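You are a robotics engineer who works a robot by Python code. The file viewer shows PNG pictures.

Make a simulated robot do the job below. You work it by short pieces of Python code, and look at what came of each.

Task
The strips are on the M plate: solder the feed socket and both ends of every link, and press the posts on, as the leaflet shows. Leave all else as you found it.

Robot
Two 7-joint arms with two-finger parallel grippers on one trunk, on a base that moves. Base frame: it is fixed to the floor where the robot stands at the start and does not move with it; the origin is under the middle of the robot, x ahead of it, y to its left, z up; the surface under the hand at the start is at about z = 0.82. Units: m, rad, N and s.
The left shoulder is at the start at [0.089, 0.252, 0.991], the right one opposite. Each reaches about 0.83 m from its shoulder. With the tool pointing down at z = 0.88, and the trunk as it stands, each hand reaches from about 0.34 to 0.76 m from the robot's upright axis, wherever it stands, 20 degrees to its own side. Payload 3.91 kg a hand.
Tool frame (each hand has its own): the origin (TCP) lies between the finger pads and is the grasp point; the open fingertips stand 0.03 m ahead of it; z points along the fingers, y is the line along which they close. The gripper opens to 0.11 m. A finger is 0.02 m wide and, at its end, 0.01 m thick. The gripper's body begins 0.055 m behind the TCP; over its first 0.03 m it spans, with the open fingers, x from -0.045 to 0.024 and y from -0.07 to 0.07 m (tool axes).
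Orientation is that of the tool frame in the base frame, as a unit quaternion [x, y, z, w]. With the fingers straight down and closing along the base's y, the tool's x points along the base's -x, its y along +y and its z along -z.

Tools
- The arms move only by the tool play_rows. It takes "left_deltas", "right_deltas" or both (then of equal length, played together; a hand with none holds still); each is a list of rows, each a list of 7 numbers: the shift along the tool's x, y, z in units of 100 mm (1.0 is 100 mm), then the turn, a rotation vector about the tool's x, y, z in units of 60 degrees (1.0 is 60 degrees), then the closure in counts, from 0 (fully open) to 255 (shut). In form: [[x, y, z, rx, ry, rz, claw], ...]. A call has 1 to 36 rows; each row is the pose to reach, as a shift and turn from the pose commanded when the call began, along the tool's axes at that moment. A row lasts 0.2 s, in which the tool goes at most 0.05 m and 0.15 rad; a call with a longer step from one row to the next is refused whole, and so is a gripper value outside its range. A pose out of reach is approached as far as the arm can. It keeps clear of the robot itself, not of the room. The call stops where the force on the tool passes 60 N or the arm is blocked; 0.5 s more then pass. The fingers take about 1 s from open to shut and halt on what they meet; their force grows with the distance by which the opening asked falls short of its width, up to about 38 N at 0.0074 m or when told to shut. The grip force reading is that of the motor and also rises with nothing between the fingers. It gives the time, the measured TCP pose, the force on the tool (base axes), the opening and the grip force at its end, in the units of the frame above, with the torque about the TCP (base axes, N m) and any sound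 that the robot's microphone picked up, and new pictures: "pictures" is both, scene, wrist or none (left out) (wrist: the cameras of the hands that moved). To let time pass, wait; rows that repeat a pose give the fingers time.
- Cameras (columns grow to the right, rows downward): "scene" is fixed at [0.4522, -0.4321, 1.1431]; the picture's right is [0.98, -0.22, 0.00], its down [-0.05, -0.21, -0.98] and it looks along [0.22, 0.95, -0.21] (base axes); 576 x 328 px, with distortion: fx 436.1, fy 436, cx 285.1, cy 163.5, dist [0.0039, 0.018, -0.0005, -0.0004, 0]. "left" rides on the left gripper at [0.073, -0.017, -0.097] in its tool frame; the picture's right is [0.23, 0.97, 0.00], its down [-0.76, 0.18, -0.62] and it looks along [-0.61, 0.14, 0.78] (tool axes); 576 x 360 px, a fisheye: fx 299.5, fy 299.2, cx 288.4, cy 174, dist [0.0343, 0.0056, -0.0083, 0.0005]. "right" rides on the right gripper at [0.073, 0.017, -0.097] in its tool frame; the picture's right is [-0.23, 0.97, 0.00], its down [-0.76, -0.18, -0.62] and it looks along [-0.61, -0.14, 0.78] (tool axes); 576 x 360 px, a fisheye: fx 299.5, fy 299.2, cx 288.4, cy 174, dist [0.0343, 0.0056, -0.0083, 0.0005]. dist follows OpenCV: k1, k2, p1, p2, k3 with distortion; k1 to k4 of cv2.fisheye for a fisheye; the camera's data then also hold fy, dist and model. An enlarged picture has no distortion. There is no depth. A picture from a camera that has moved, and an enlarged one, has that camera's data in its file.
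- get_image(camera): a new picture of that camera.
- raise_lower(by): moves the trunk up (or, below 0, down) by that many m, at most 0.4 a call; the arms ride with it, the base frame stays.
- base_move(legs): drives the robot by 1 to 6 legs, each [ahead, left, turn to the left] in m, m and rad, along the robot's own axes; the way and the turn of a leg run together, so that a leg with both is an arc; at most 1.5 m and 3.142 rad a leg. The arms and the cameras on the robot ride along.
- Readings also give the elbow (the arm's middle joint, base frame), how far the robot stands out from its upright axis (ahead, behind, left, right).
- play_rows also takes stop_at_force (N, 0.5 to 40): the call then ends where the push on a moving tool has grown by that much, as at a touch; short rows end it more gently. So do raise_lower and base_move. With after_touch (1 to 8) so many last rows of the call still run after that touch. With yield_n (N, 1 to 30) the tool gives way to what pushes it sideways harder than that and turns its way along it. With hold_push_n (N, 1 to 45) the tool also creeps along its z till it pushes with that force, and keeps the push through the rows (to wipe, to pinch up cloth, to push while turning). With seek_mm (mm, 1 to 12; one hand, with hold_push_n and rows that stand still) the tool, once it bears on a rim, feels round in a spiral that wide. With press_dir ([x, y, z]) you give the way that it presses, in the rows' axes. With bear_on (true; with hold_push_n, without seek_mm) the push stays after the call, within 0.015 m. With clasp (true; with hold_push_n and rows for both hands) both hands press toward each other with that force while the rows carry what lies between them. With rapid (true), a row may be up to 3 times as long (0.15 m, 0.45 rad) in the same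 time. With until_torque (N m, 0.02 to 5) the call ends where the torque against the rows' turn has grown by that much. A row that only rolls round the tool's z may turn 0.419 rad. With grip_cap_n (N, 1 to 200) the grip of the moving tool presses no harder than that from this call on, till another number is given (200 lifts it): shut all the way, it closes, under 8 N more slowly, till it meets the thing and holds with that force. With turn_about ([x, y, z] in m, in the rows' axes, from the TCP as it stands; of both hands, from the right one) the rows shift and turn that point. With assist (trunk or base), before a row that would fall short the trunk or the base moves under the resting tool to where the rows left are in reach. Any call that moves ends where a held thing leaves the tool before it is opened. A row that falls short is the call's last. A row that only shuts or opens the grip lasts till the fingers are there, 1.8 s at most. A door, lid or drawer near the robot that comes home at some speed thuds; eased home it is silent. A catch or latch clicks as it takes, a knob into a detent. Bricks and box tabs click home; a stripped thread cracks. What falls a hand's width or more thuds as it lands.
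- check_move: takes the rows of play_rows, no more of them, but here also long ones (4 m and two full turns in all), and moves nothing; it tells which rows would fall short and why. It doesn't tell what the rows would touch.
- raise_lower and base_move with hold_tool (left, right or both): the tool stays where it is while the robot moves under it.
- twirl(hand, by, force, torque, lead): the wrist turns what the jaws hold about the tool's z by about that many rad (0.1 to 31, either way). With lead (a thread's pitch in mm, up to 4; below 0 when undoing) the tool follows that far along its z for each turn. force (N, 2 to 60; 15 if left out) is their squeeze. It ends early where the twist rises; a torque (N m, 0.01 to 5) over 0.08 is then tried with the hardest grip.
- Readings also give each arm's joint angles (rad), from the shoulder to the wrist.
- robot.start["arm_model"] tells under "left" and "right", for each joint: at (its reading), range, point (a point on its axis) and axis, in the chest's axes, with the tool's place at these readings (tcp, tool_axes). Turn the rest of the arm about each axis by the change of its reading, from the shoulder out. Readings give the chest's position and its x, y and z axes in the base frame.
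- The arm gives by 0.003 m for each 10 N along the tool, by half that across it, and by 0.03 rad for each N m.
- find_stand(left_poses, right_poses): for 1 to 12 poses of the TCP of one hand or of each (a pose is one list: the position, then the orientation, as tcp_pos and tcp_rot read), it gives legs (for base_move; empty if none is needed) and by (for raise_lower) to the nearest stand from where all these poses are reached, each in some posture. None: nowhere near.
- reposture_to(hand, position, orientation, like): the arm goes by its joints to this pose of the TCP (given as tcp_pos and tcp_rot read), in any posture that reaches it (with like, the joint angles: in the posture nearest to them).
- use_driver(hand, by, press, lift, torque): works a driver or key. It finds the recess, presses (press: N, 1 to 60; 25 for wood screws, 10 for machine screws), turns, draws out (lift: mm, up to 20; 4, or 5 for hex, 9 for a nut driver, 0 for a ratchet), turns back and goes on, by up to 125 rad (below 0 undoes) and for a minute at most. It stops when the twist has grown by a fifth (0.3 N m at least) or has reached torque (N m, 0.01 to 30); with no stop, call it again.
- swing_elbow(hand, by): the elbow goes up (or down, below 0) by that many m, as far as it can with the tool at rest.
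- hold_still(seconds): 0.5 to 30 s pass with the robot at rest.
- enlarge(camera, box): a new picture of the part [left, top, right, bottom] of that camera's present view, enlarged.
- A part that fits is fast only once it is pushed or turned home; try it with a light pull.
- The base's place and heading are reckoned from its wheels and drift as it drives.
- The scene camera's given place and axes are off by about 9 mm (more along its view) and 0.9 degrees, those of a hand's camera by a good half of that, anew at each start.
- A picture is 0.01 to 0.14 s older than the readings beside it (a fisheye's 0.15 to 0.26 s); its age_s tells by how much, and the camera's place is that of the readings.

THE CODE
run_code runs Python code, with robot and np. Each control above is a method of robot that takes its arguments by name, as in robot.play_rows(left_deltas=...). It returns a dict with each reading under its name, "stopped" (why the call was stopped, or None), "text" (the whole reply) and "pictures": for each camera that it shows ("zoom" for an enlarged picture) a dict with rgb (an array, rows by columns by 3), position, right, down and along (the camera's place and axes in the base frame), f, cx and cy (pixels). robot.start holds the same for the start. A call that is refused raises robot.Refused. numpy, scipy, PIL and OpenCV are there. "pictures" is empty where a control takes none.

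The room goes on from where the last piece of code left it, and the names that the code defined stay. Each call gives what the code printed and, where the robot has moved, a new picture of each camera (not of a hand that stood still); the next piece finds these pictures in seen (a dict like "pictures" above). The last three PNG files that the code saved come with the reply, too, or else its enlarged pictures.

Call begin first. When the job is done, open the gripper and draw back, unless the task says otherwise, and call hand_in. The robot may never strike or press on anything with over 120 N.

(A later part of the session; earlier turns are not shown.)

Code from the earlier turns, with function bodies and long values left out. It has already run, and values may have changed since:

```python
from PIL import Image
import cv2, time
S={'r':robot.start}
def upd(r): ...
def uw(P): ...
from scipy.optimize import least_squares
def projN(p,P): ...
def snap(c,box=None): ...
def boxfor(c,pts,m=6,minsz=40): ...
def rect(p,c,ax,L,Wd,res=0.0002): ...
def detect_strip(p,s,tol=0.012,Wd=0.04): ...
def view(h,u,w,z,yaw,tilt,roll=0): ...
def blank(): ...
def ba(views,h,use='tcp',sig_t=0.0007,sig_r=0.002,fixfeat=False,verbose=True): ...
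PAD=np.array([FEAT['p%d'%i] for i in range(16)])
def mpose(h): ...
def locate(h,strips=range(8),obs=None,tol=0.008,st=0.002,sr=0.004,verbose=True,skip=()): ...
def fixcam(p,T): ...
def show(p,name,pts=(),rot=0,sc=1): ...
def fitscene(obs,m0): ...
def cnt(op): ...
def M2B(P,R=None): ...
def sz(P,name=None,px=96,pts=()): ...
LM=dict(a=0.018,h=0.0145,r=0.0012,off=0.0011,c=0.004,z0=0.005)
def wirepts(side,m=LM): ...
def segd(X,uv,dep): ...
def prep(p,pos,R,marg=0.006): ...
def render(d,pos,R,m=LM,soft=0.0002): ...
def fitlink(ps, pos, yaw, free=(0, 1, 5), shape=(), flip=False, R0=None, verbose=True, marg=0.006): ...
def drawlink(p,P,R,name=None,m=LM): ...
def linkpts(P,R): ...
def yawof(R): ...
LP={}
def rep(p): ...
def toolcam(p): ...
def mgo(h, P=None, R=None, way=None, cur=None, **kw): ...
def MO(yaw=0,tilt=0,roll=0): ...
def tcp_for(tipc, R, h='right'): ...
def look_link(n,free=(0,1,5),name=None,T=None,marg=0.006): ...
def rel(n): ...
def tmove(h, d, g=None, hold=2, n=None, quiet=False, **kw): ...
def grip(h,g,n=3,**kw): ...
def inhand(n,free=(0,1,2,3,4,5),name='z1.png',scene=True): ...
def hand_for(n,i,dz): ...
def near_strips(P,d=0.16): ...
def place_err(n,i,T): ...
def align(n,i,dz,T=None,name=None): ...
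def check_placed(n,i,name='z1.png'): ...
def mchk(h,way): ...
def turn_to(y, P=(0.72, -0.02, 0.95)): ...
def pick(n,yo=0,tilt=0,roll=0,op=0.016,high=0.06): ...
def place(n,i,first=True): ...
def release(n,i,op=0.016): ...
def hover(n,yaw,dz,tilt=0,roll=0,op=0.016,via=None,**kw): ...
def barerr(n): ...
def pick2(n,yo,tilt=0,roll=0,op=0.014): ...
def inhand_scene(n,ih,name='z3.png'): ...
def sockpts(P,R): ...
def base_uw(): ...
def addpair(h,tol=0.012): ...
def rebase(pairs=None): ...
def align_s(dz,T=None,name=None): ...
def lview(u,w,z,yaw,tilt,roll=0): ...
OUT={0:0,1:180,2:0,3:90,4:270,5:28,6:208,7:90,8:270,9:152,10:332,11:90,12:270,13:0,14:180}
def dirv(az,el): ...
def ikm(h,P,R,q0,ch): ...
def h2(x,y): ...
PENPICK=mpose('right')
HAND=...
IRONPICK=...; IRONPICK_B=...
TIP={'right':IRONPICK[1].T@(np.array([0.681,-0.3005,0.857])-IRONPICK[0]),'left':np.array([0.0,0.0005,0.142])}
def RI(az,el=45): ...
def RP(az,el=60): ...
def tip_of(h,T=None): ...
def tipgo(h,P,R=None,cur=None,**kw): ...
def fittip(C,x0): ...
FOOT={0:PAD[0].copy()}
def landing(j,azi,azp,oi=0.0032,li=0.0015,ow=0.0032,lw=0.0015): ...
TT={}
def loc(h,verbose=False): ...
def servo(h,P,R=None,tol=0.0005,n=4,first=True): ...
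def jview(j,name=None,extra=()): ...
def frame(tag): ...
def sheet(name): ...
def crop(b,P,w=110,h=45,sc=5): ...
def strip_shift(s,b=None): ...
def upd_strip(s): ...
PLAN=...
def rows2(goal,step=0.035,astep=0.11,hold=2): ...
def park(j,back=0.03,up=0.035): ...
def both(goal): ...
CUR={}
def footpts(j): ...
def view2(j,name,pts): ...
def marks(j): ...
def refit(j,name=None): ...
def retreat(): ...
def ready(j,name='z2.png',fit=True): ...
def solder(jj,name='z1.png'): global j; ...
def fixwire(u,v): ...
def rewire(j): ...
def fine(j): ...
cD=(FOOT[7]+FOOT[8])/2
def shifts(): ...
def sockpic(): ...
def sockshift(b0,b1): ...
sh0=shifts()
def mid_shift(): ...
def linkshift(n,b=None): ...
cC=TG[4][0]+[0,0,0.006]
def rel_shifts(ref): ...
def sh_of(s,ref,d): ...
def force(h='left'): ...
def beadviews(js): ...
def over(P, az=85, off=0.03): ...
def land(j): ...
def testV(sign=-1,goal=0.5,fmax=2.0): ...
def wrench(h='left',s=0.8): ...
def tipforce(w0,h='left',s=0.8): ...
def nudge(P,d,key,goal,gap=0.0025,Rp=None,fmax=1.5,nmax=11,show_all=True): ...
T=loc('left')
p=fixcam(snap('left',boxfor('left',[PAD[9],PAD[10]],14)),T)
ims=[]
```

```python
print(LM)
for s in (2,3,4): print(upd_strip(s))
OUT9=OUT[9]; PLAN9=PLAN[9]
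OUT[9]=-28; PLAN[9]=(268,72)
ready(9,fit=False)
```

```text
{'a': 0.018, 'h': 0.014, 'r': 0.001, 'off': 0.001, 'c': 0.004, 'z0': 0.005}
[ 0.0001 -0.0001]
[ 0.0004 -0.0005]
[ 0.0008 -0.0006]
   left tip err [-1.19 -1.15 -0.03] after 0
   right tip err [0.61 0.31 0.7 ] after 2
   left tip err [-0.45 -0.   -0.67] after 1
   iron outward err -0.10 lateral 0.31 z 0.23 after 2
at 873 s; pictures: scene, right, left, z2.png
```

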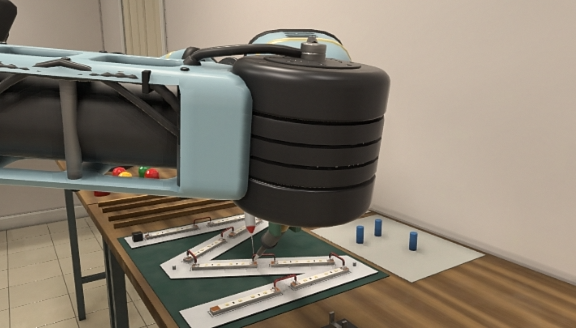

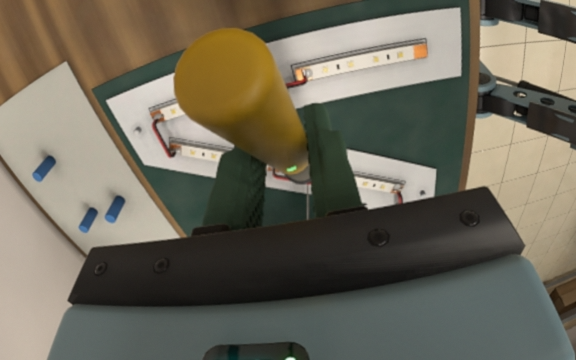

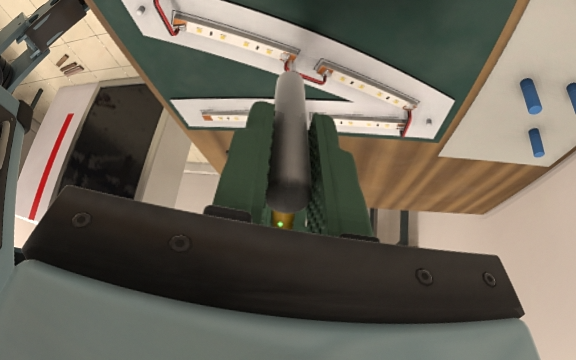

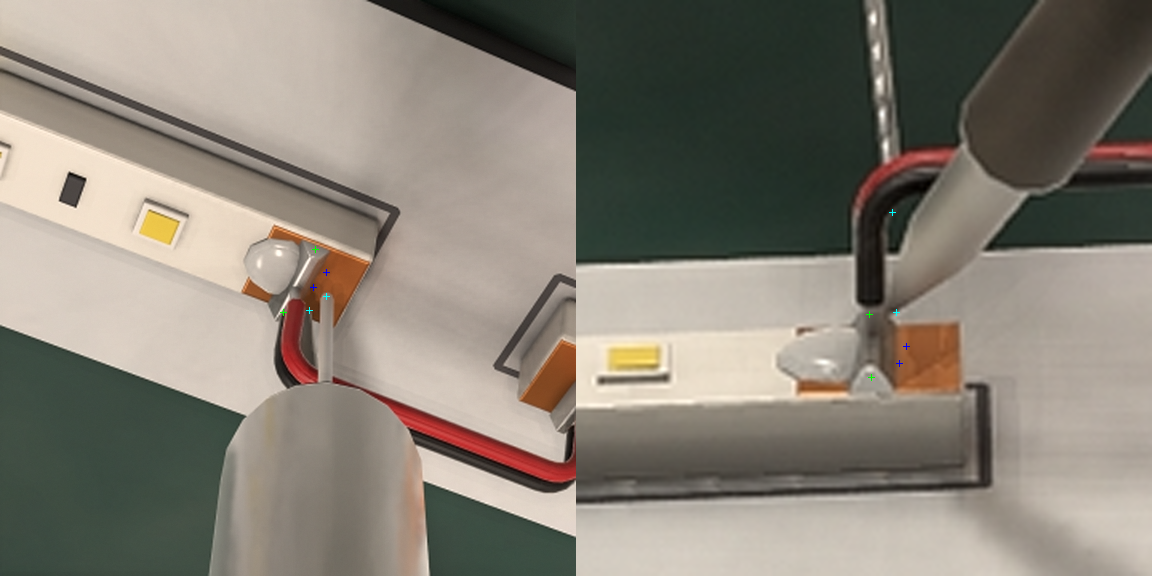

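```python
solder(9)
print(rel_shifts(sh0))
```

```text
iron outward err -0.09 lateral 0.31 z 0.23 after 0
   iron touch True at [1.1 1.2 0.4] F [-0.3, 0.9, -0.6]
   wire touch False at [0.2 0.6 1. ] F [0.6, -0.3, -0.3]
   iron was down for about 3.3 s
{'r0': [0.0, 0.03], 'r2': [-0.01, -0.02], 'r3': [-0.01, 0.01], 'r5': [0.09, -0.1], 'r6': [0.23, -0.38], 'r7': [0.33, -0.48], 'r8': [0.32, -0.74], 'r9': [0.38, -0.53], 'r10': [0.0, 0.0], 'r11': [0.01, 0.02], 'r12': [0.02, 0.06], 'r13': [0.0, 0.0], 'r14': [-0.02, -0.08], 'r15': [-0.18, -0.24]}
at 880 s; pictures: scene, right, left, z1.png
```

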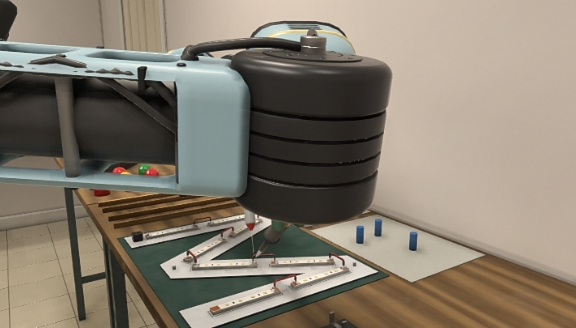

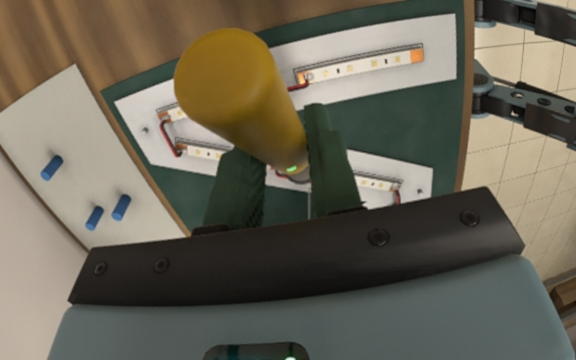

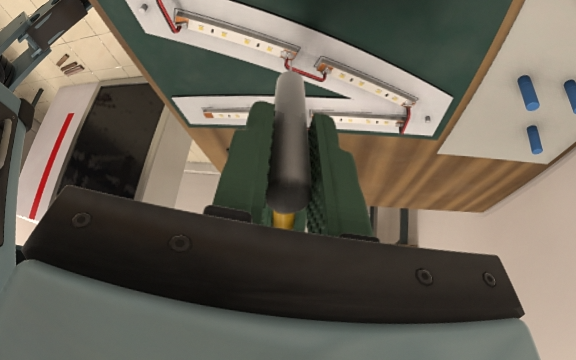

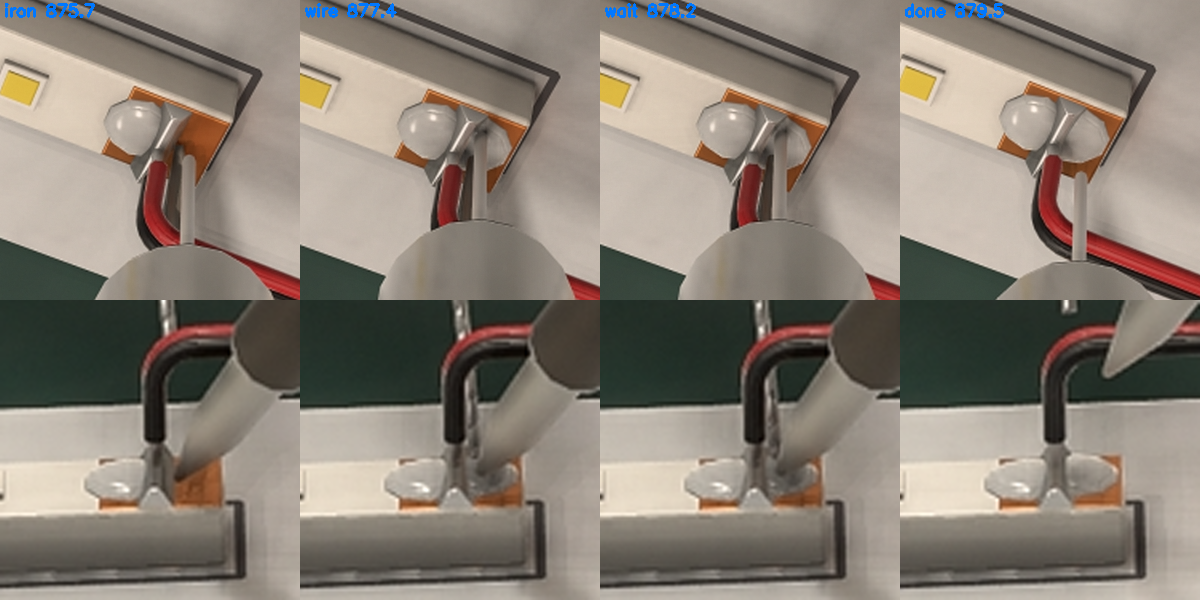

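```python
upd(robot.hold_still(seconds=3))
retreat()
tipgo('right',[0.66,0.0,0.90],RI(280),quiet=True)
upd(robot.hold_still(seconds=5))
for s in (2,3,4): upd_strip(s)
def testV2(sign=-1,goal=0.4,fmax=2.5,nmax=14,step=0.0004):
    ref=shifts(); d=np.array([sign,0,0.]); c=cD+np.r_[(np.array(ref['r7'])+ref['r8'])/2000,0]*0
    tipgo('left',c-d*0.006+[0,0,0.04],RP(85,80),quiet=True); servo('left',c-d*0.0055+[0,0,0.009],RP(85,80),tol=0.0007)
    bc0=sz(cC); l0=linkshift('C',bc0); w0=wrench(s=1.5)
    for k in range(nmax):
        tmove('left',d*(0.001 if k==0 else step),n=2,hold=1,quiet=True); m=sh_of(4,ref,d); m3=sh_of(3,ref,d); m5=sh_of(5,ref,d); f=tipforce(w0); bc1=sz(cC)
        print('  ',k,'s3 %.2f s4 %.2f s5 %.2f'%(m3,m,m5),'link C',round(linkshift('C',bc1)-l0,2),'F',np.round(f,2))
        if m>goal or -f@d>fmax: break
    print('loaded',rel_shifts(ref))
    tmove('left',-d*0.004,quiet=True); tmove('left',[0,0,0.03],quiet=True); print('free',rel_shifts(ref))
    Image.fromarray(np.vstack([crop(b,cC,sc=4) for b in (bc0,bc1)])).save('z1.png')
testV2(-1,fmax=2.6)
```

```text
left tip err [ 0.28 -0.12 -0.65] after 1
   0 s3 0.20 s4 0.17 s5 0.20 link C 0.0 F [ 0.2  -0.19 -0.94]
   1 s3 0.20 s4 0.17 s5 0.20 link C 0.0 F [ 0.2  -0.17 -1.2 ]
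   2 s3 0.20 s4 0.18 s5 0.20 link C 0.0 F [ 0.33  0.33 -0.01]
   3 s3 0.20 s4 0.17 s5 0.20 link C 0.0 F [ 0.45  0.25 -1.01]
   4 s3 0.20 s4 0.17 s5 0.20 link C 0.0 F [0.5  0.26 0.06]
   5 s3 0.21 s4 0.18 s5 0.20 link C 0.0 F [ 0.53  0.08 -0.05]
   6 s3 0.20 s4 0.18 s5 0.20 link C -0.01 F [ 0.77  0.2  -0.21]
   7 s3 0.22 s4 0.16 s5 0.20 link C -0.01 F [1.94 0.26 0.02]
   8 s3 0.23 s4 0.17 s5 0.22 link C -0.01 F [1.78 0.59 0.29]
   9 s3 0.24 s4 0.16 s5 0.22 link C -0.01 F [ 1.91 -0.41 -0.37]
   10 s3 0.26 s4 0.19 s5 0.22 link C -0.02 F [2.39 0.12 0.1 ]
   11 s3 0.94 s4 0.88 s5 0.93 link C -0.68 F [3.05 0.12 0.66]
loaded {'r0': [-0.72, -0.04], 'r1': [-0.69, 0.03], 'r2': [-0.73, 0.03], 'r3': [-0.7, -0.03], 'r4': [-0.87, -0.04], 'r5': [-0.89, 0.04], 'r6': [-0.95, 0.11], 'r7': [-0.94, 0.08], 'r8': [-0.89, 0.04], 'r9': [-0.89, 0.05], 'r10': [-0.94, -0.02], 'r11': [-0.92, 0.11], 'r12': [-0.85, 0.02], 'r13': [-0.81, -0.05], 'r14': [-0.8, -0.21], 'r15': [-0.81, -0.22]}
free {'r0': [-0.72, 0.0], 'r1': [-0.69, 0.03], 'r2': [-0.74, -0.02], 'r3': [-0.7, 0.01], 'r4': [-0.79, -0.06], 'r5': [-0.76, -0.03], 'r6': [-0.78, 0.05], 'r7': [-0.75, 0.1], 'r8': [-0.75, 0.15], 'r9': [-0.82, 0.15], 'r10': [-0.9, 0.01], 'r11': [-0.86, 0.03], 'r12': [-0.86, 0.0], 'r13': [-0.81, -0.04], 'r14': [-0.8, -0.09], 'r15': [-0.8, -0.08]}
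at 914 s; pictures: scene, right, left, z1.png
```

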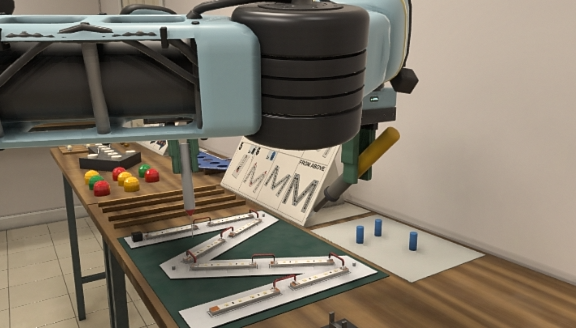

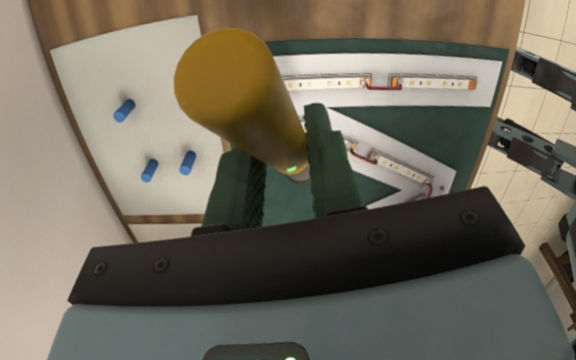

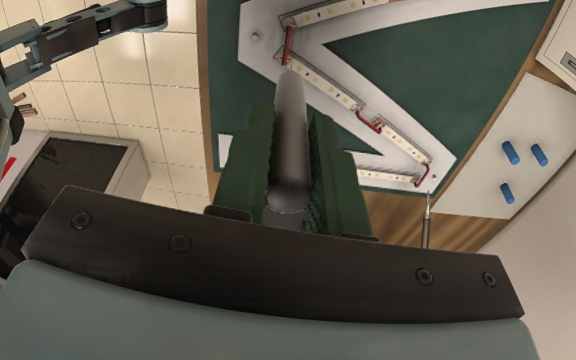

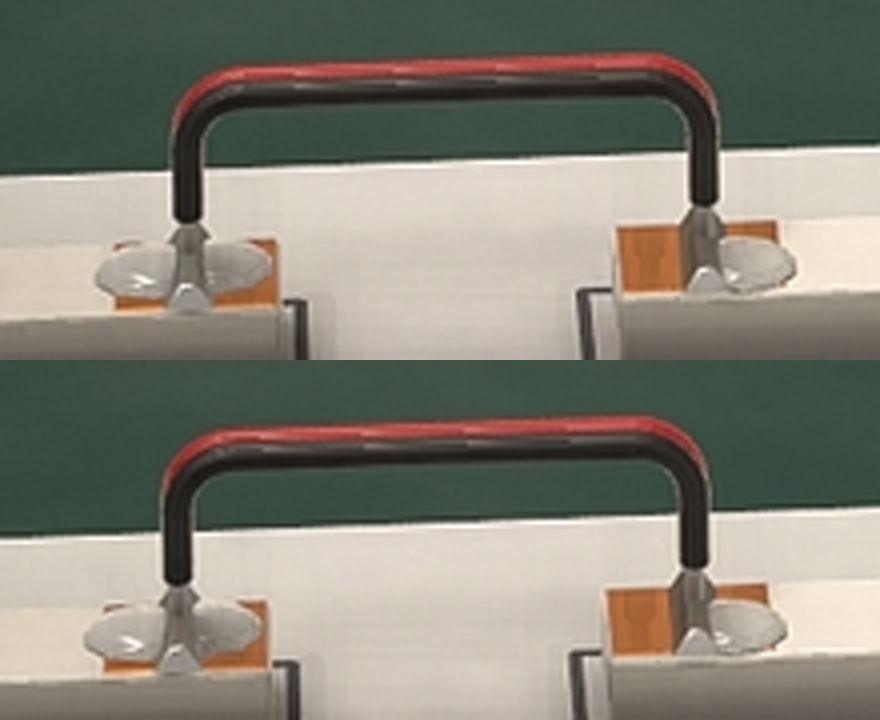

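```python
OUT[9]=OUT9; PLAN[9]=PLAN9
print(rel_shifts(sh0))
for s in range(8):
    try: print(s,upd_strip(s))
    except Exception as e: print(s,'fail',e)
print({k:np.round(v[0],4).tolist() for k,v in LP.items()})
print(IRONPICK, IRONPICK_B, PENPICK, HAND)
blank()
```

```text
{'r0': [-0.72, 0.04], 'r2': [-0.76, -0.01], 'r3': [-0.71, 0.03], 'r4': [-0.64, -0.1], 'r5': [-0.63, -0.14], 'r6': [-0.5, -0.31], 'r7': [-0.44, -0.42], 'r8': [-0.4, -0.54], 'r9': [-0.43, -0.45], 'r10': [-0.9, 0.01], 'r11': [-0.86, 0.05], 'r12': [-0.86, 0.06], 'r13': [-0.81, -0.03], 'r14': [-0.83, -0.17], 'r15': [-0.98, -0.32]}
0 [-0.0006  0.    ]
1 [-0.0008 -0.0001]
2 [-0.0007 -0.0001]
3 [-0.0004 -0.0003]
4 [-0.0003 -0.0004]
5 [-0.0009  0.    ]
6 [-0.0008  0.0001]
7 [-0.0009 -0.0002]
{'A': [0.6907, -0.0469, 0.8312], 'B': [0.5803, 0.2537, 0.831], 'C': [0.5933, 0.0226, 0.8312], 'D': [0.4943, 0.0937, 0.8312], 'E': [0.6916, 0.2353, 0.831], 'F': [0.594, 0.1655, 0.8311], 'G': [0.5785, -0.0655, 0.8313]}
(array([ 0.5246, -0.2998,  0.8687]), array([[-0.7088, -0.0006,  0.7054],
       [ 0.0012,  1.    ,  0.0021],
       [-0.7054,  0.0023, -0.7088]])) (array([ 0.5984, -0.0909,  0.8687]), array([[-0.6618, -0.3603,  0.6574],
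       [-0.2539,  0.9328,  0.2557],
       [-0.7054,  0.0023, -0.7088]])) (array([ 0.5408, -0.2114,  0.8745]), array([[-1.    ,  0.0042,  0.0031],
       [ 0.0042,  1.    ,  0.0055],
       [-0.0031,  0.0055, -1.    ]])) {'left': (array([0.5718, 0.0366, 1.0137]), array([[-0.0033,  0.9821,  0.1883],
       [ 0.0083,  0.1883, -0.9821],
       [-1.    , -0.0016, -0.0088]])), 'right': (array([ 0.5814, -0.0195,  1.0309]), array([[-0.1797,  0.9837, -0.0028],
       [ 0.9837,  0.1797,  0.0003],
       [ 0.0008, -0.0027, -1.    ]]))}
at 914 s; pictures: b.png
```

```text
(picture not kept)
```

```python
dP=np.array([-0.00078,0,0])
print(type(PAD),type(FOOT))
for i in range(16): PAD[i]=PAD[i]+dP
for i in range(15): FOOT[i]=FOOT[i]+dP
for k in LP: LP[k]=(LP[k][0]+dP,LP[k][1])
cC=cC+dP; cD=cD+dP
way=[(np.array([0.66,-0.20,1.03]),MO(90,0)),(np.array([0.58,-0.28,1.02]),MO(40,20)),(np.array([0.5246,-0.2998,0.99]),MO(0,45))]
mchk('right',way)
for n in 'GBA':
    P,R=LP[n]; az=175 if n!='A' else 85
    Rp=RP(az,80); print(n); mchk('left',[(P+[0,0,0.04]-Rp@TIP['left'],Rp),(P+[0,0,0.009]-Rp@TIP['left'],Rp)])
print(S['r'].get('left_joints'),S['r'].get('right_joints')); print([k for k in S['r'].keys()])
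```

```text
<class 'numpy.ndarray'> <class 'dict'>
every row is in reach
G
every row is in reach
B
every row is in reach
A
left hand would fall short: row 2, 3 (row 2: the arm would meet the robot's body; short by 0.029 m and 0.0 rad; no clear posture reaches the last pose from here; it does with the base 0.1 m ahead and 0.0 to the left; it does with the tool turned by [0.14, -0.489, 0.087] rad about the base axes; with assist the robot looks for a place from which the rows are in reach)
None None
['stopped', 'text', 't', 'left_tcp_pos', 'left_tcp_rot', 'left_ft_force', 'left_mean force', 'left_ft_torque', 'left_opening', 'left_grasp_force', 'left_joint angles', 'left_elbow', 'right_tcp_pos', 'right_tcp_rot', 'right_ft_force', 'right_mean force', 'right_ft_torque', 'right_opening', 'right_grasp_force', 'right_joint angles', 'right_elbow', "left joints allow a turn about the tool's z of", 'trunk travel left (down, up)', 'robot x, y, heading', 'stands out', 'chest position', 'chest axes', 'pictures']
at 914 s; pictures: scene
```

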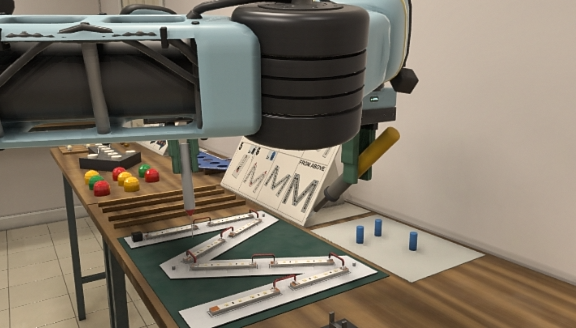

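```python
r=mgo('right',way=way)
print(r['right_joint angles'])
def linkpre(n,end,side):
    P,R=LP[n]; ax=R[:,0].copy(); az=175 if abs(ax[0])>0.95 else (85 if abs(ax[1])>0.95 else np.degrees(np.arctan2(ax[1],ax[0]))+180)
    d=R[:,1]*side; Q=P+ax*0.011*end; Rp=RP(az,80)
    tipgo('left',Q-d*0.006+[0,0,0.04],Rp,quiet=True); servo('left',Q-d*0.0055+[0,0,0.022],Rp,tol=0.001)
    p=fixcam(snap('left',boxfor('left',linkpts(P,R),8)),TT['left']); CUR['a']=p; show(p,'a.png',[tip_of('left',TT['left']),P+ax*0.018,P-ax*0.018])
    CUR.update(n=n,d=d,Q=Q,Rp=Rp)
print({k:np.round(v[1][:,0],2).tolist() for k,v in LP.items()})
linkpre('G',-1,1)
```

```text
right t 918.0 uwz [ 0.5263 -0.2988  0.9884] ytr [-0.1 45.2  0.2] F [-0.8 -0.9 -1.4] open 0.0208 grip 37.9 stop None
[1.614, 1.66, -1.225, 2.412, 0.899, -0.972, 0.998]
{'A': [-0.03, -1.0, 0.0], 'B': [1.0, -0.01, 0.0], 'C': [0.88, -0.48, 0.0], 'D': [-0.01, -1.0, 0.0], 'E': [-0.02, -1.0, 0.0], 'F': [-0.88, -0.47, 0.0], 'G': [-1.0, 0.02, 0.0]}
   left tip err [ 0.17 -0.73  0.24] after 0
at 923 s; pictures: scene, right, left, a.png
```

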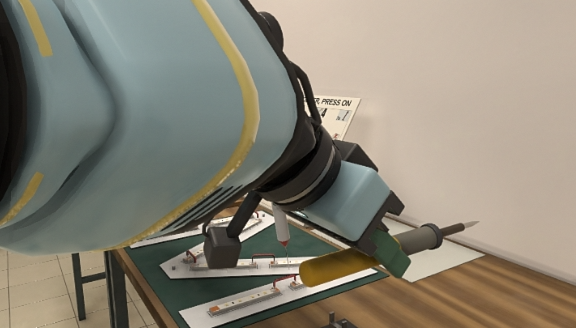

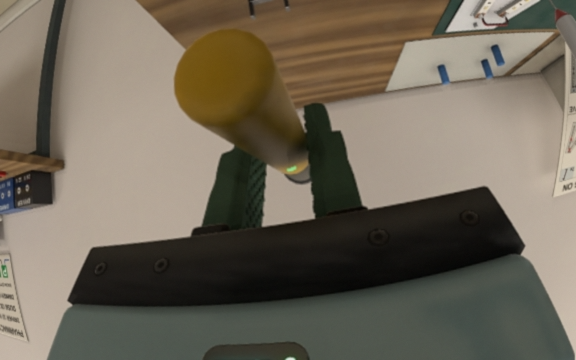

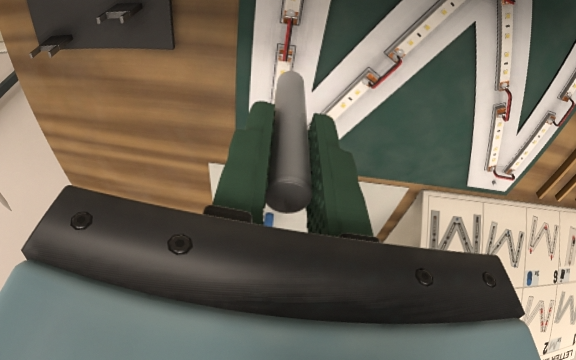

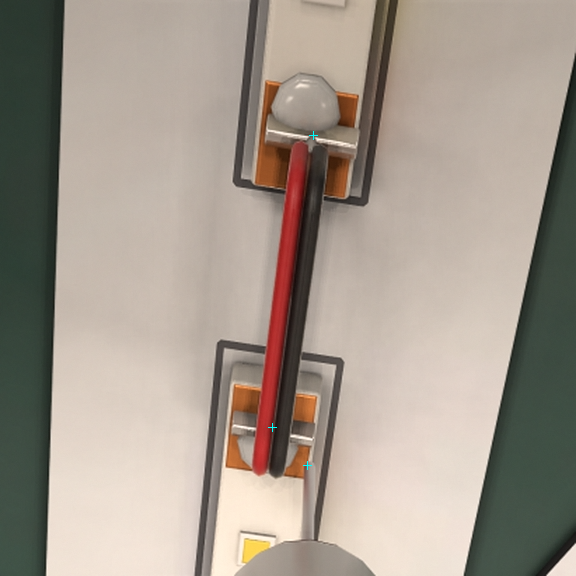

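```python
print('elbow',uw(S['r']['right_elbow']))
def gray(p): return cv2.cvtColor(np.asarray(p['rgb']).astype(np.uint8),cv2.COLOR_RGB2GRAY).astype(np.float32)
def rectj(p,jj,z=0.0,res=0.00005,L=0.03,Wd=0.02):
    im,f=rect(p,FOOT[jj]+[0,0,z],dirv(OUT[jj],0),L,Wd,res); return im
def regist(a,b,mask,mode=cv2.MOTION_TRANSLATION,init=None):
    ga=cv2.GaussianBlur(a.astype(np.float32).mean(2),(0,0),1.5); gb=cv2.GaussianBlur(b.astype(np.float32).mean(2),(0,0),1.5)
    ys,xs=np.nonzero(mask)
    def f(d):
        v=cv2.remap(gb,(xs+d[0]).astype(np.float32)[None,:32000],(ys+d[1]).astype(np.float32)[None,:32000],cv2.INTER_CUBIC)[0]
        return (v*d[2]+d[3]-ga[ys,xs][:32000])
    from scipy.ndimage import map_coordinates
    def f(d): return map_coordinates(gb,[ys+d[1],xs+d[0]],order=1,mode='nearest')*d[2]+d[3]-ga[ys,xs]
    x0=np.r_[init if init is not None else [0,0],1,0]+1e-3
    s=least_squares(f,x0,loss='soft_l1',f_scale=4,diff_step=None,x_scale=[1,1,0.01,1]); return s.x[:2]
def footmove(p0,p1,jj,name=None):
    a=rectj(p0,jj); b=rectj(p1,jj); H,Wd=a.shape[:2]; x=(np.arange(Wd)-Wd/2)*0.05; y=(np.arange(H)-H/2)*0.05; X,Y=np.meshgrid(x,y)
    mpad=(abs(Y)>3.8)&(abs(Y)<6.3)&(abs(X)>2.6)&(abs(X)<6.5)
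    mfoot=(abs(Y)>3.0)&(abs(Y)<6.2)&(abs(X)<1.0)
    dp=regist(a,b,mpad); df=regist(a,b,mfoot,init=dp)
    b2=cv2.warpAffine(b,np.float32([[1,0,dp[0]],[0,1,dp[1]]]),(Wd,H),flags=cv2.INTER_CUBIC|cv2.WARP_INVERSE_MAP)
    df_im=np.clip(128+3*(b2.astype(int)-a),0,255).astype(np.uint8)
    return np.round((df-dp)*0.05,3),np.hstack([a[:,150:450],b2[:,150:450],df_im[:,150:450]])
def linkpush(jj,fmax=1.9,nmax=14):
    n,d,Q,Rp=CUR['n'],CUR['d'],CUR['Q'],CUR['Rp']; P,R=LP[n]
    servo('left',Q-d*0.0048+[0,0,0.0095],Rp,tol=0.0007)
    bx=lambda: boxfor('left',[FOOT[jj]+[0,0,0.001]],0,44)
    p0=fixcam(snap('left',bx()),TT['left']); w0=wrench(s=1.5); fs=[]
    for k in range(nmax):
        tmove('left',d*(0.001 if k==0 else 0.0004),n=2,hold=1,quiet=True); f=tipforce(w0,s=0.6); fs.append(round(float(-f@d),2))
        if fs[-1]>fmax: break
    T=loc('left'); p1=fixcam(snap('left',bx()),T)
    tmove('left',-d*0.004,quiet=True); tmove('left',[0,0,0.013],quiet=True)
    m,im=footmove(p0,p1,jj); print('joint',jj,'forces',fs,'foot moved on pad (along, across) mm',m); TS[jj]=(p0,p1)
    return im
TS={}
im=linkpush(13); Image.fromarray(im).save('a.png')
```

```text
elbow [ 0.1507 -0.4925  1.1488]
   left tip err [ 0.43 -0.24 -0.08] after 4
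joint 13 forces [0.02, -0.33, -0.14, 0.19, -0.06, 0.31, 0.42, 0.97, 0.17, 0.72, 0.36, 0.28, 0.67, 0.8] foot moved on pad (along, across) mm [0.129 1.041]
at 948 s; pictures: scene, a.png
```

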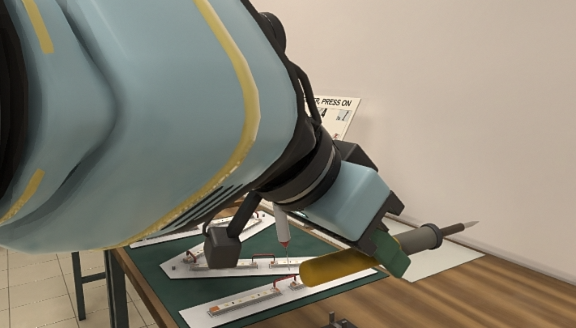

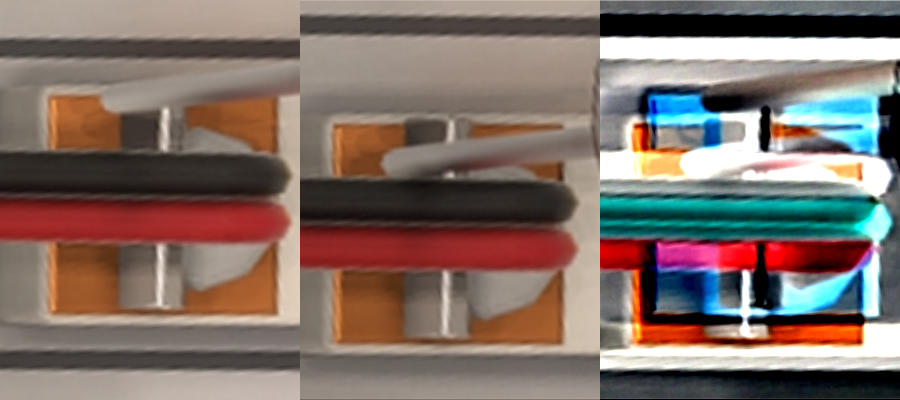

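```python
P,R=LP['G']
p=snap('left',boxfor('left',linkpts(P,R),8)); show(p,'a.png')
p=snap('left',[200,0,380,150]); show(p,'c.png',sc=2)
for s in range(8):
    try: print(s,{k:np.round(np.array(v)-sh0[k],2).tolist() for k,v in strip_shift(s).items() if k in sh0})
    except Exception as e: print(s,e)
sz(P+[0,0,0],'d.png',px=180)
```

```text
0 {}
1 {'r2': [-0.75, -0.03]}
2 {'r4': [-0.62, -0.2]}
3 {'r7': [-0.35, -0.63]}
4 {}
5 {'r10': [-0.82, -0.33]}
6 {}
7 {'r14': [-0.84, -0.45], 'r15': [-0.91, -0.54]}
at 948 s; pictures: a.png, c.png, d.png
```

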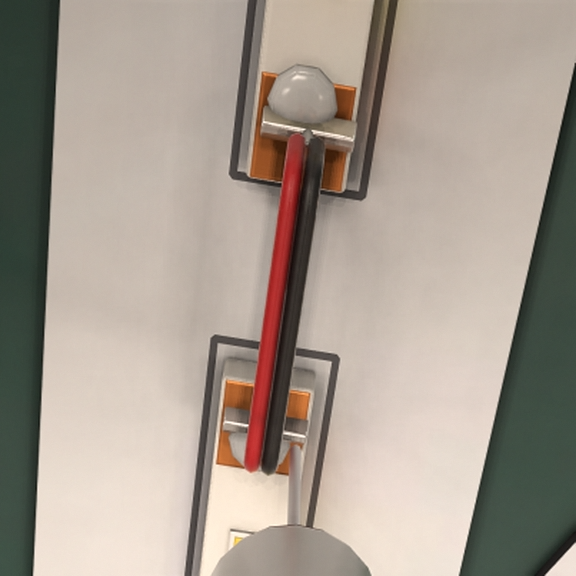

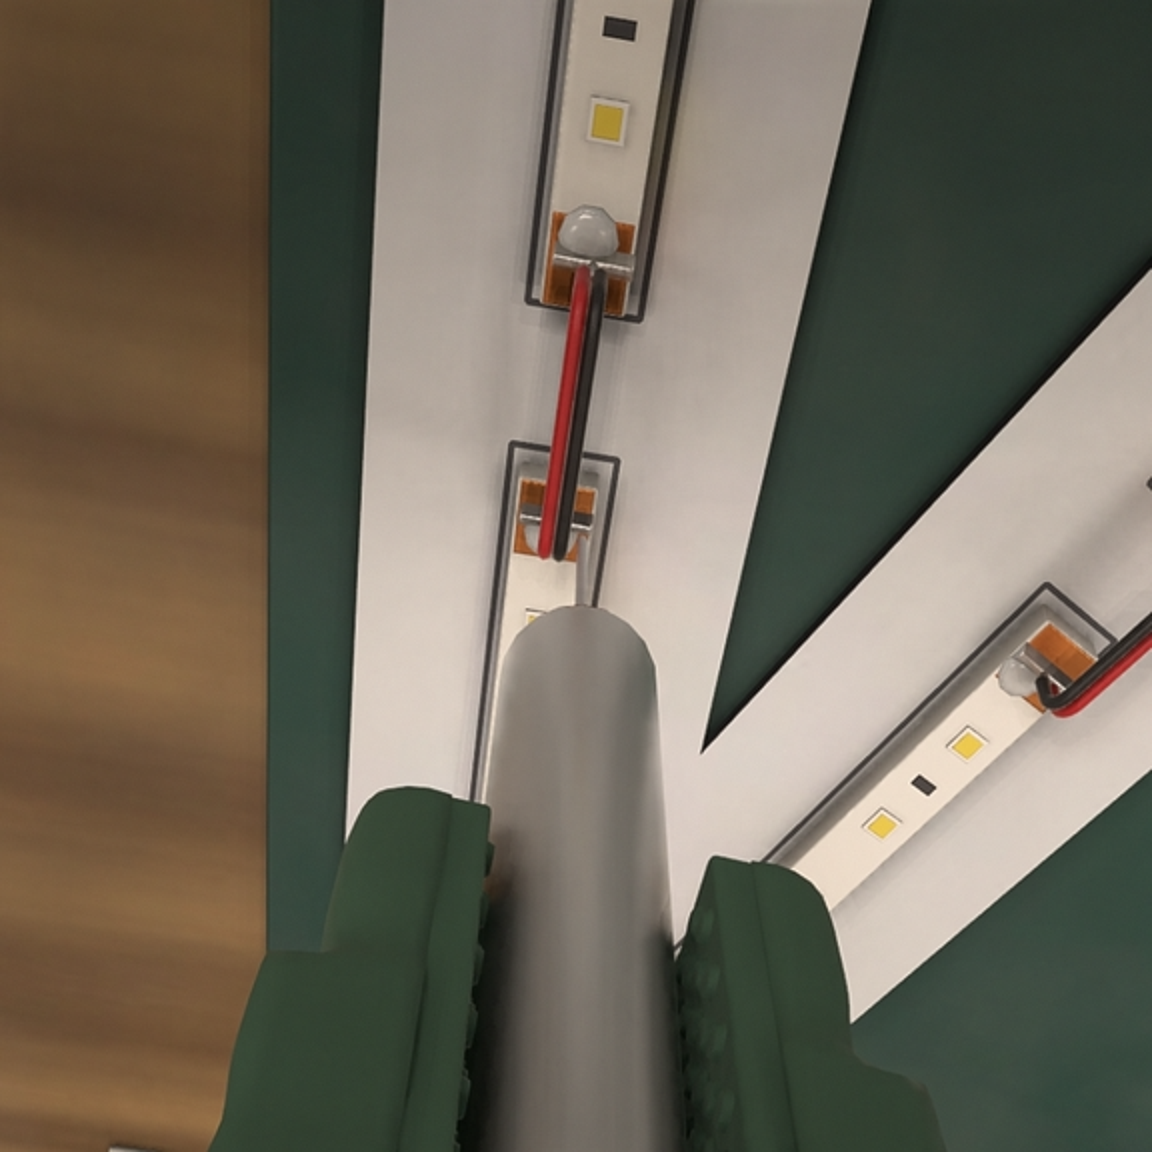

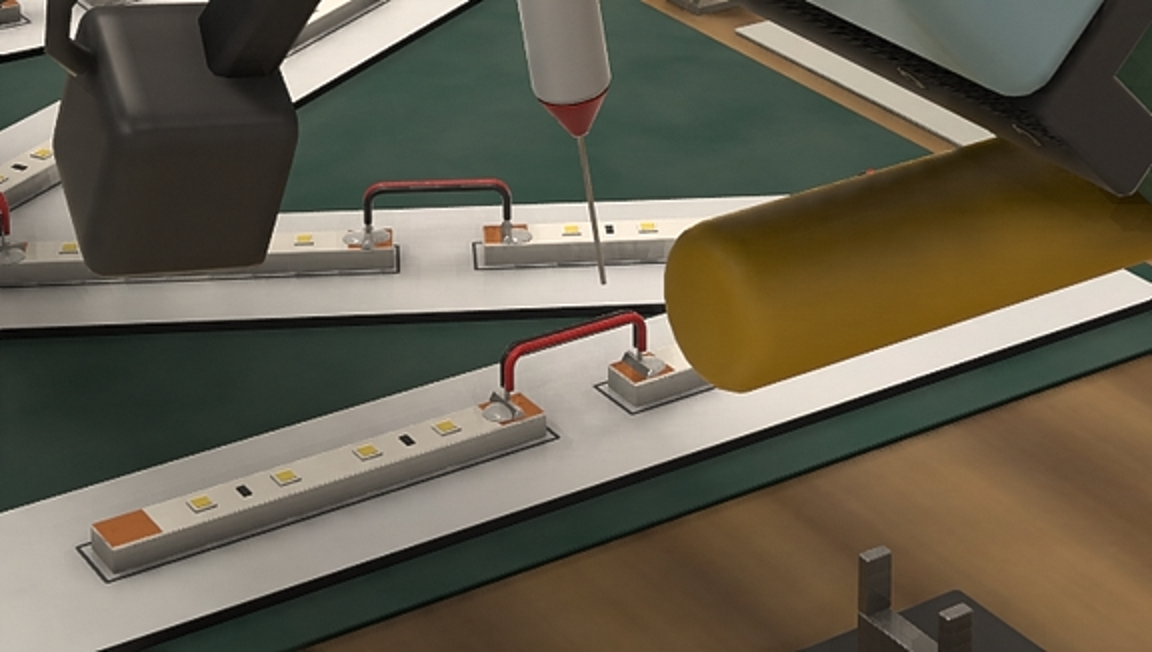

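```python
def linkpush(jj,fmax=1.7,nmax=8):
    n,d,Q,Rp=CUR['n'],CUR['d'],CUR['Q'],CUR['Rp']; P,R=LP[n]
    servo('left',Q-d*0.0045+[0,0,0.0095],Rp,tol=0.0008,n=2)
    bx=lambda: boxfor('left',linkpts(P,R),8)
    p0=fixcam(snap('left',bx()),TT['left']); w0=wrench(s=1.5); fs=[]
    for k in range(nmax):
        tmove('left',d*(0.0015 if k==0 else 0.0004),n=2,hold=1,quiet=True); f=tipforce(w0,s=0.6); fs.append(round(float(-f@d),2))
        if fs[-1]>fmax: break
    T=loc('left'); p1=fixcam(snap('left',bx()),T)
    tmove('left',-d*0.004,quiet=True); tmove('left',[0,0,0.013],quiet=True)
    print('joint',jj,'forces',fs); TS[jj]=(p0,p1); return pairim(jj,n)
def pairim(jj,n):
    p0,p1=TS[jj]; P,R=LP[n]; res=0.00005
    a,b=[rect(p,P+[0,0,-0.005]*np.array(0),R[:,0],0.060,0.024,res)[0] for p in (p0,p1)]
    H,Wd=a.shape[:2]; X,Y=np.meshgrid((np.arange(Wd)-Wd/2)*0.05,(np.arange(H)-H/2)*0.05)
    g=[cv2.GaussianBlur(x.astype(np.float32).mean(2),(0,0),2) for x in (a,b)]
    # align on the printed outlines (dark lines on the plate)
    m=((g[0]<100)&(abs(Y)>5.5)).astype(np.uint8); m=cv2.dilate(m,np.ones((15,15),np.uint8))>0
    ys,xs=np.nonzero(m[::3,::3]); ys*=3; xs*=3; best=min(((np.abs(g[1][np.clip(ys+dy,0,H-1),np.clip(xs+dx,0,Wd-1)]-g[0][ys,xs]).mean(),dx,dy) for dx in range(-40,41,2) for dy in range(-50,51,2)))
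    dp=regist(a,b,m,init=[best[1],best[2]])
    b2=cv2.warpAffine(b,np.float32([[1,0,dp[0]],[0,1,dp[1]]]),(Wd,H),flags=cv2.INTER_CUBIC|cv2.WARP_INVERSE_MAP)
    return np.vstack([a,b2,np.clip(128+2*(b2.astype(int)-a),0,255).astype(np.uint8)])
linkpre('G',1,1)
im=linkpush(14); Image.fromarray(im).save('a.png')
```

```text
left tip err [-0.13 -0.55 -0.4 ] after 1
   left tip err [ 0.38 -0.01 -0.8 ] after 1
joint 14 forces [-0.05, -0.16, -0.1, -0.12, 0.2, 0.14, 0.72, 0.88]
at 965 s; pictures: scene, left, a.png
```

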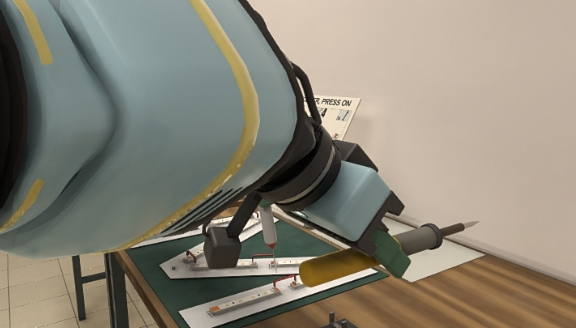

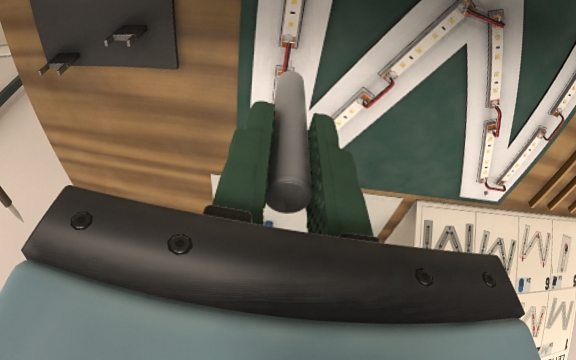

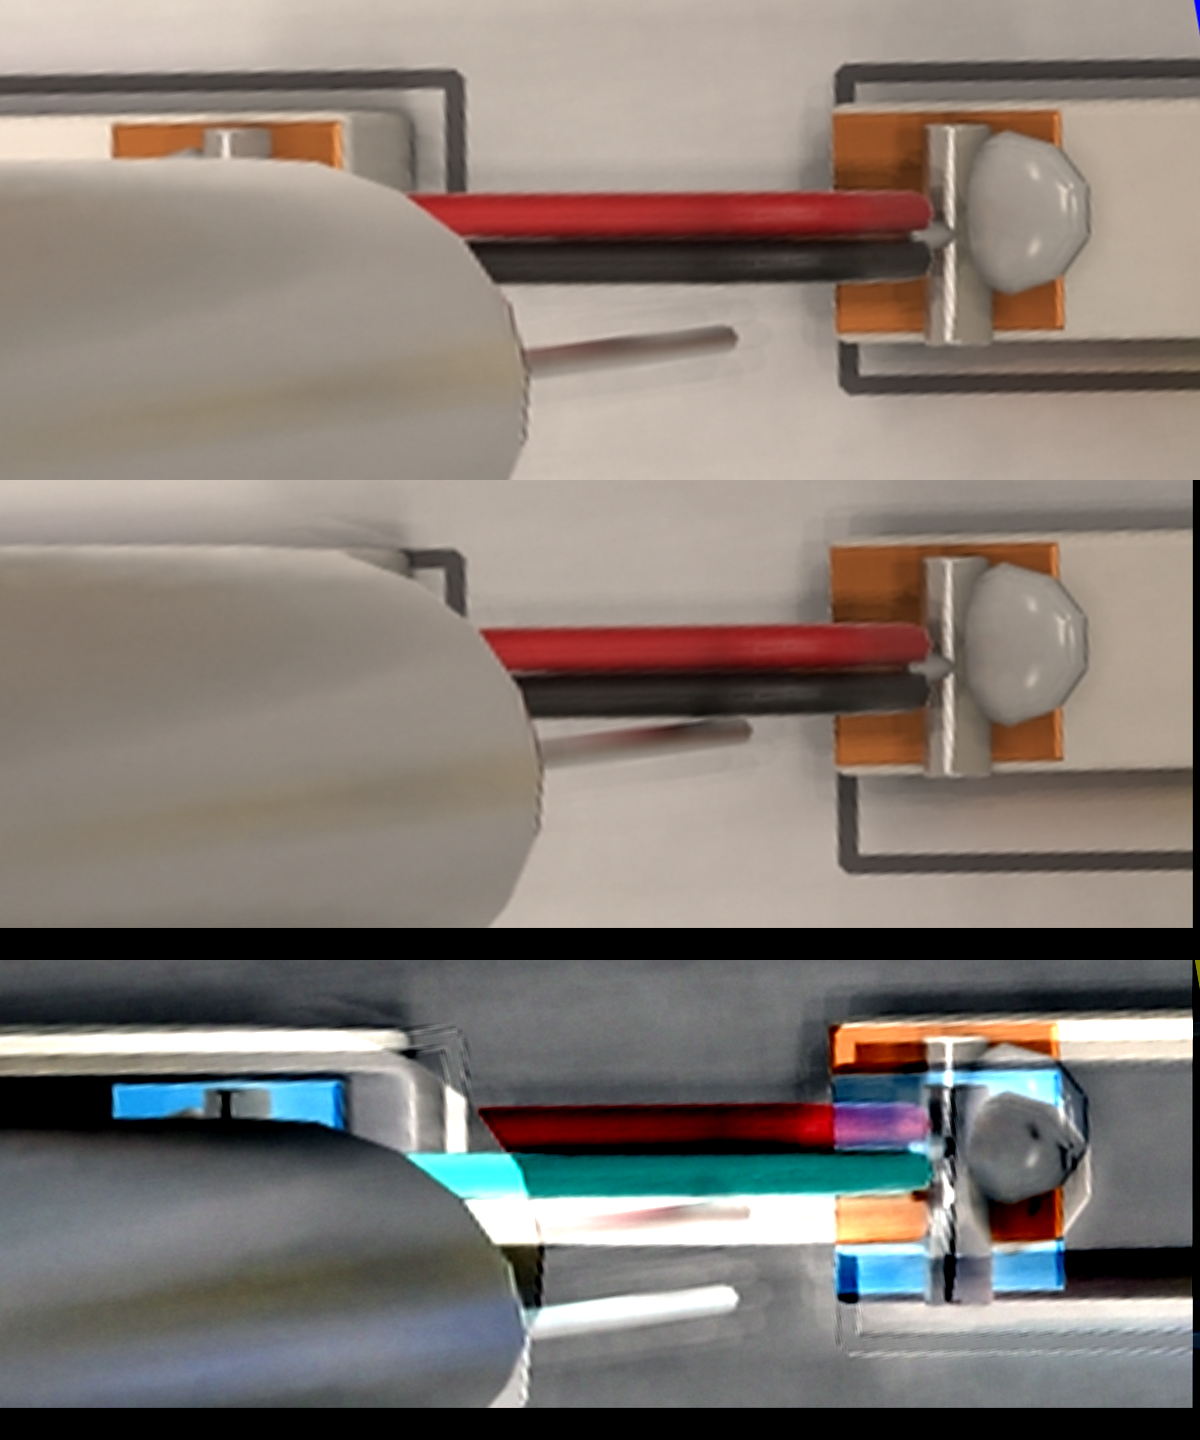

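```python
mchk('right',[(np.array([0.54,-0.28,1.19]),MO(0,45))])
r=mgo('right',np.array([0.54,-0.28,1.19]),MO(0,45)); print('elbow',uw(r['right_elbow']))
shA=shifts(); print({k:np.round(np.array(v)-sh0[k],2).tolist() for k,v in shA.items() if k in sh0}); blank()
```

```text
every row is in reach
right t 966.8 uwz [ 0.5392 -0.2788  1.1911] ytr [-0.  45.  -0.1] F [ 0.4  0.6 -1.8] open 0.0208 grip 38.3 stop None
elbow [ 0.2397 -0.4749  1.1526]
{'r2': [-0.74, -0.06], 'r3': [-0.71, -0.03], 'r4': [-0.6, -0.19], 'r5': [-0.59, -0.29], 'r6': [-0.36, -0.52], 'r7': [-0.28, -0.72], 'r8': [-0.04, -0.7], 'r9': [0.0, -0.6], 'r10': [-0.63, -0.32], 'r11': [-0.61, -0.29], 'r12': [-0.66, -0.3], 'r13': [-0.66, -0.37], 'r14': [-0.7, -0.55], 'r15': [-0.76, -0.71]}
at 967 s; pictures: scene, right, b.png
```

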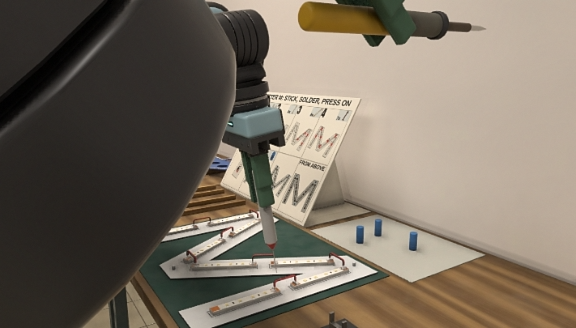

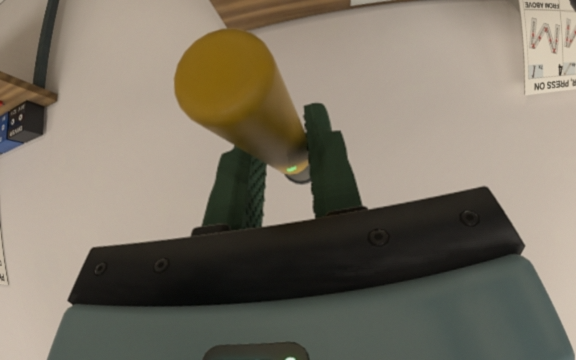

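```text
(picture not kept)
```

```python
r=upd(robot.swing_elbow(hand='right',by=0.1)); print('elbow',uw(r['right_elbow']),r['text'][:200])
def scenetest(n,end,side,nmax=7,fmax=1.6,lim=1.2):
    linkpre(n,end,side); d,Q,Rp=CUR['d'],CUR['Q'],CUR['Rp']
    ref=shifts(); pics=[{k:sz(LP[k][0]+[0,0,0.004]) for k in 'ACG'}]
    servo('left',Q-d*0.0042+[0,0,0.0095],Rp,tol=0.0008,n=2); w0=wrench(s=1.2)
    for k in range(nmax):
        tmove('left',d*(0.0012 if k==0 else 0.0004),n=2,hold=1,quiet=True); f=tipforce(w0,s=0.6); x=rel_shifts(ref); mx=max(np.linalg.norm(v) for v in x.values())
        print(k,round(float(-f@d),2),round(mx,2))
        if -f@d>fmax or mx>lim: break
    print('loaded',x); pics.append({k:sz(LP[k][0]+[0,0,0.004]) for k in 'ACG'})
    tmove('left',-d*0.004,quiet=True); tmove('left',[0,0,0.013],quiet=True); print('free',rel_shifts(ref)); return pics
pics=scenetest('G',1,-1)
ims=[]
for k in 'ACG':
    a,b=[np.asarray(p[k]['rgb']).astype(int) for p in pics]; ims.append(np.hstack([a,np.clip(128+2*(b-a),0,255)]))
Image.fromarray(np.vstack(ims).astype(np.uint8)).save('a.png')
```

```text
elbow [ 0.2397 -0.4749  1.1526] t: 968.4
left_tcp_pos: [0.5298, 0.1412, 0.9934]
left_tcp_rot: [-0.138, 0.987, 0.009, 0.085]
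left_ft_force: [-0.5, 0.3, -1.0]
left_ft_torque: [0.02, 0.01, -0.01]
left_opening: 0.0171
left_grasp_force: 
   left tip err [ 0.2  -0.43 -0.06] after 1
   left tip err [-0.09  0.13 -0.46] after 1
0 0.2 0.79
1 -0.06 0.83
2 -0.2 0.8
3 0.17 1.46
loaded {'r1': [-0.02, -0.04], 'r2': [0.0, -0.01], 'r3': [0.0, 0.02], 'r4': [-0.08, 0.04], 'r5': [-0.13, 0.13], 'r6': [-0.23, 0.31], 'r7': [-0.24, 0.42], 'r8': [-0.24, 0.39], 'r9': [-0.16, 0.54], 'r10': [-0.01, 0.83], 'r11': [0.01, 0.88], 'r12': [0.13, 1.05], 'r13': [0.08, 1.09], 'r14': [0.13, 1.33], 'r15': [0.05, 1.46]}
free {'r1': [-0.01, -0.03], 'r2': [0.0, -0.02], 'r3': [-0.01, 0.01], 'r4': [-0.09, 0.05], 'r5': [-0.14, 0.14], 'r6': [-0.23, 0.32], 'r7': [-0.25, 0.42], 'r8': [-0.25, 0.37], 'r9': [-0.19, 0.48], 'r10': [-0.08, 0.71], 'r11': [-0.05, 0.84], 'r12': [0.12, 0.89], 'r13': [0.09, 0.79], 'r14': [0.13, 0.77], 'r15': [0.05, 0.76]}
at 980 s; pictures: scene, left, a.png
```

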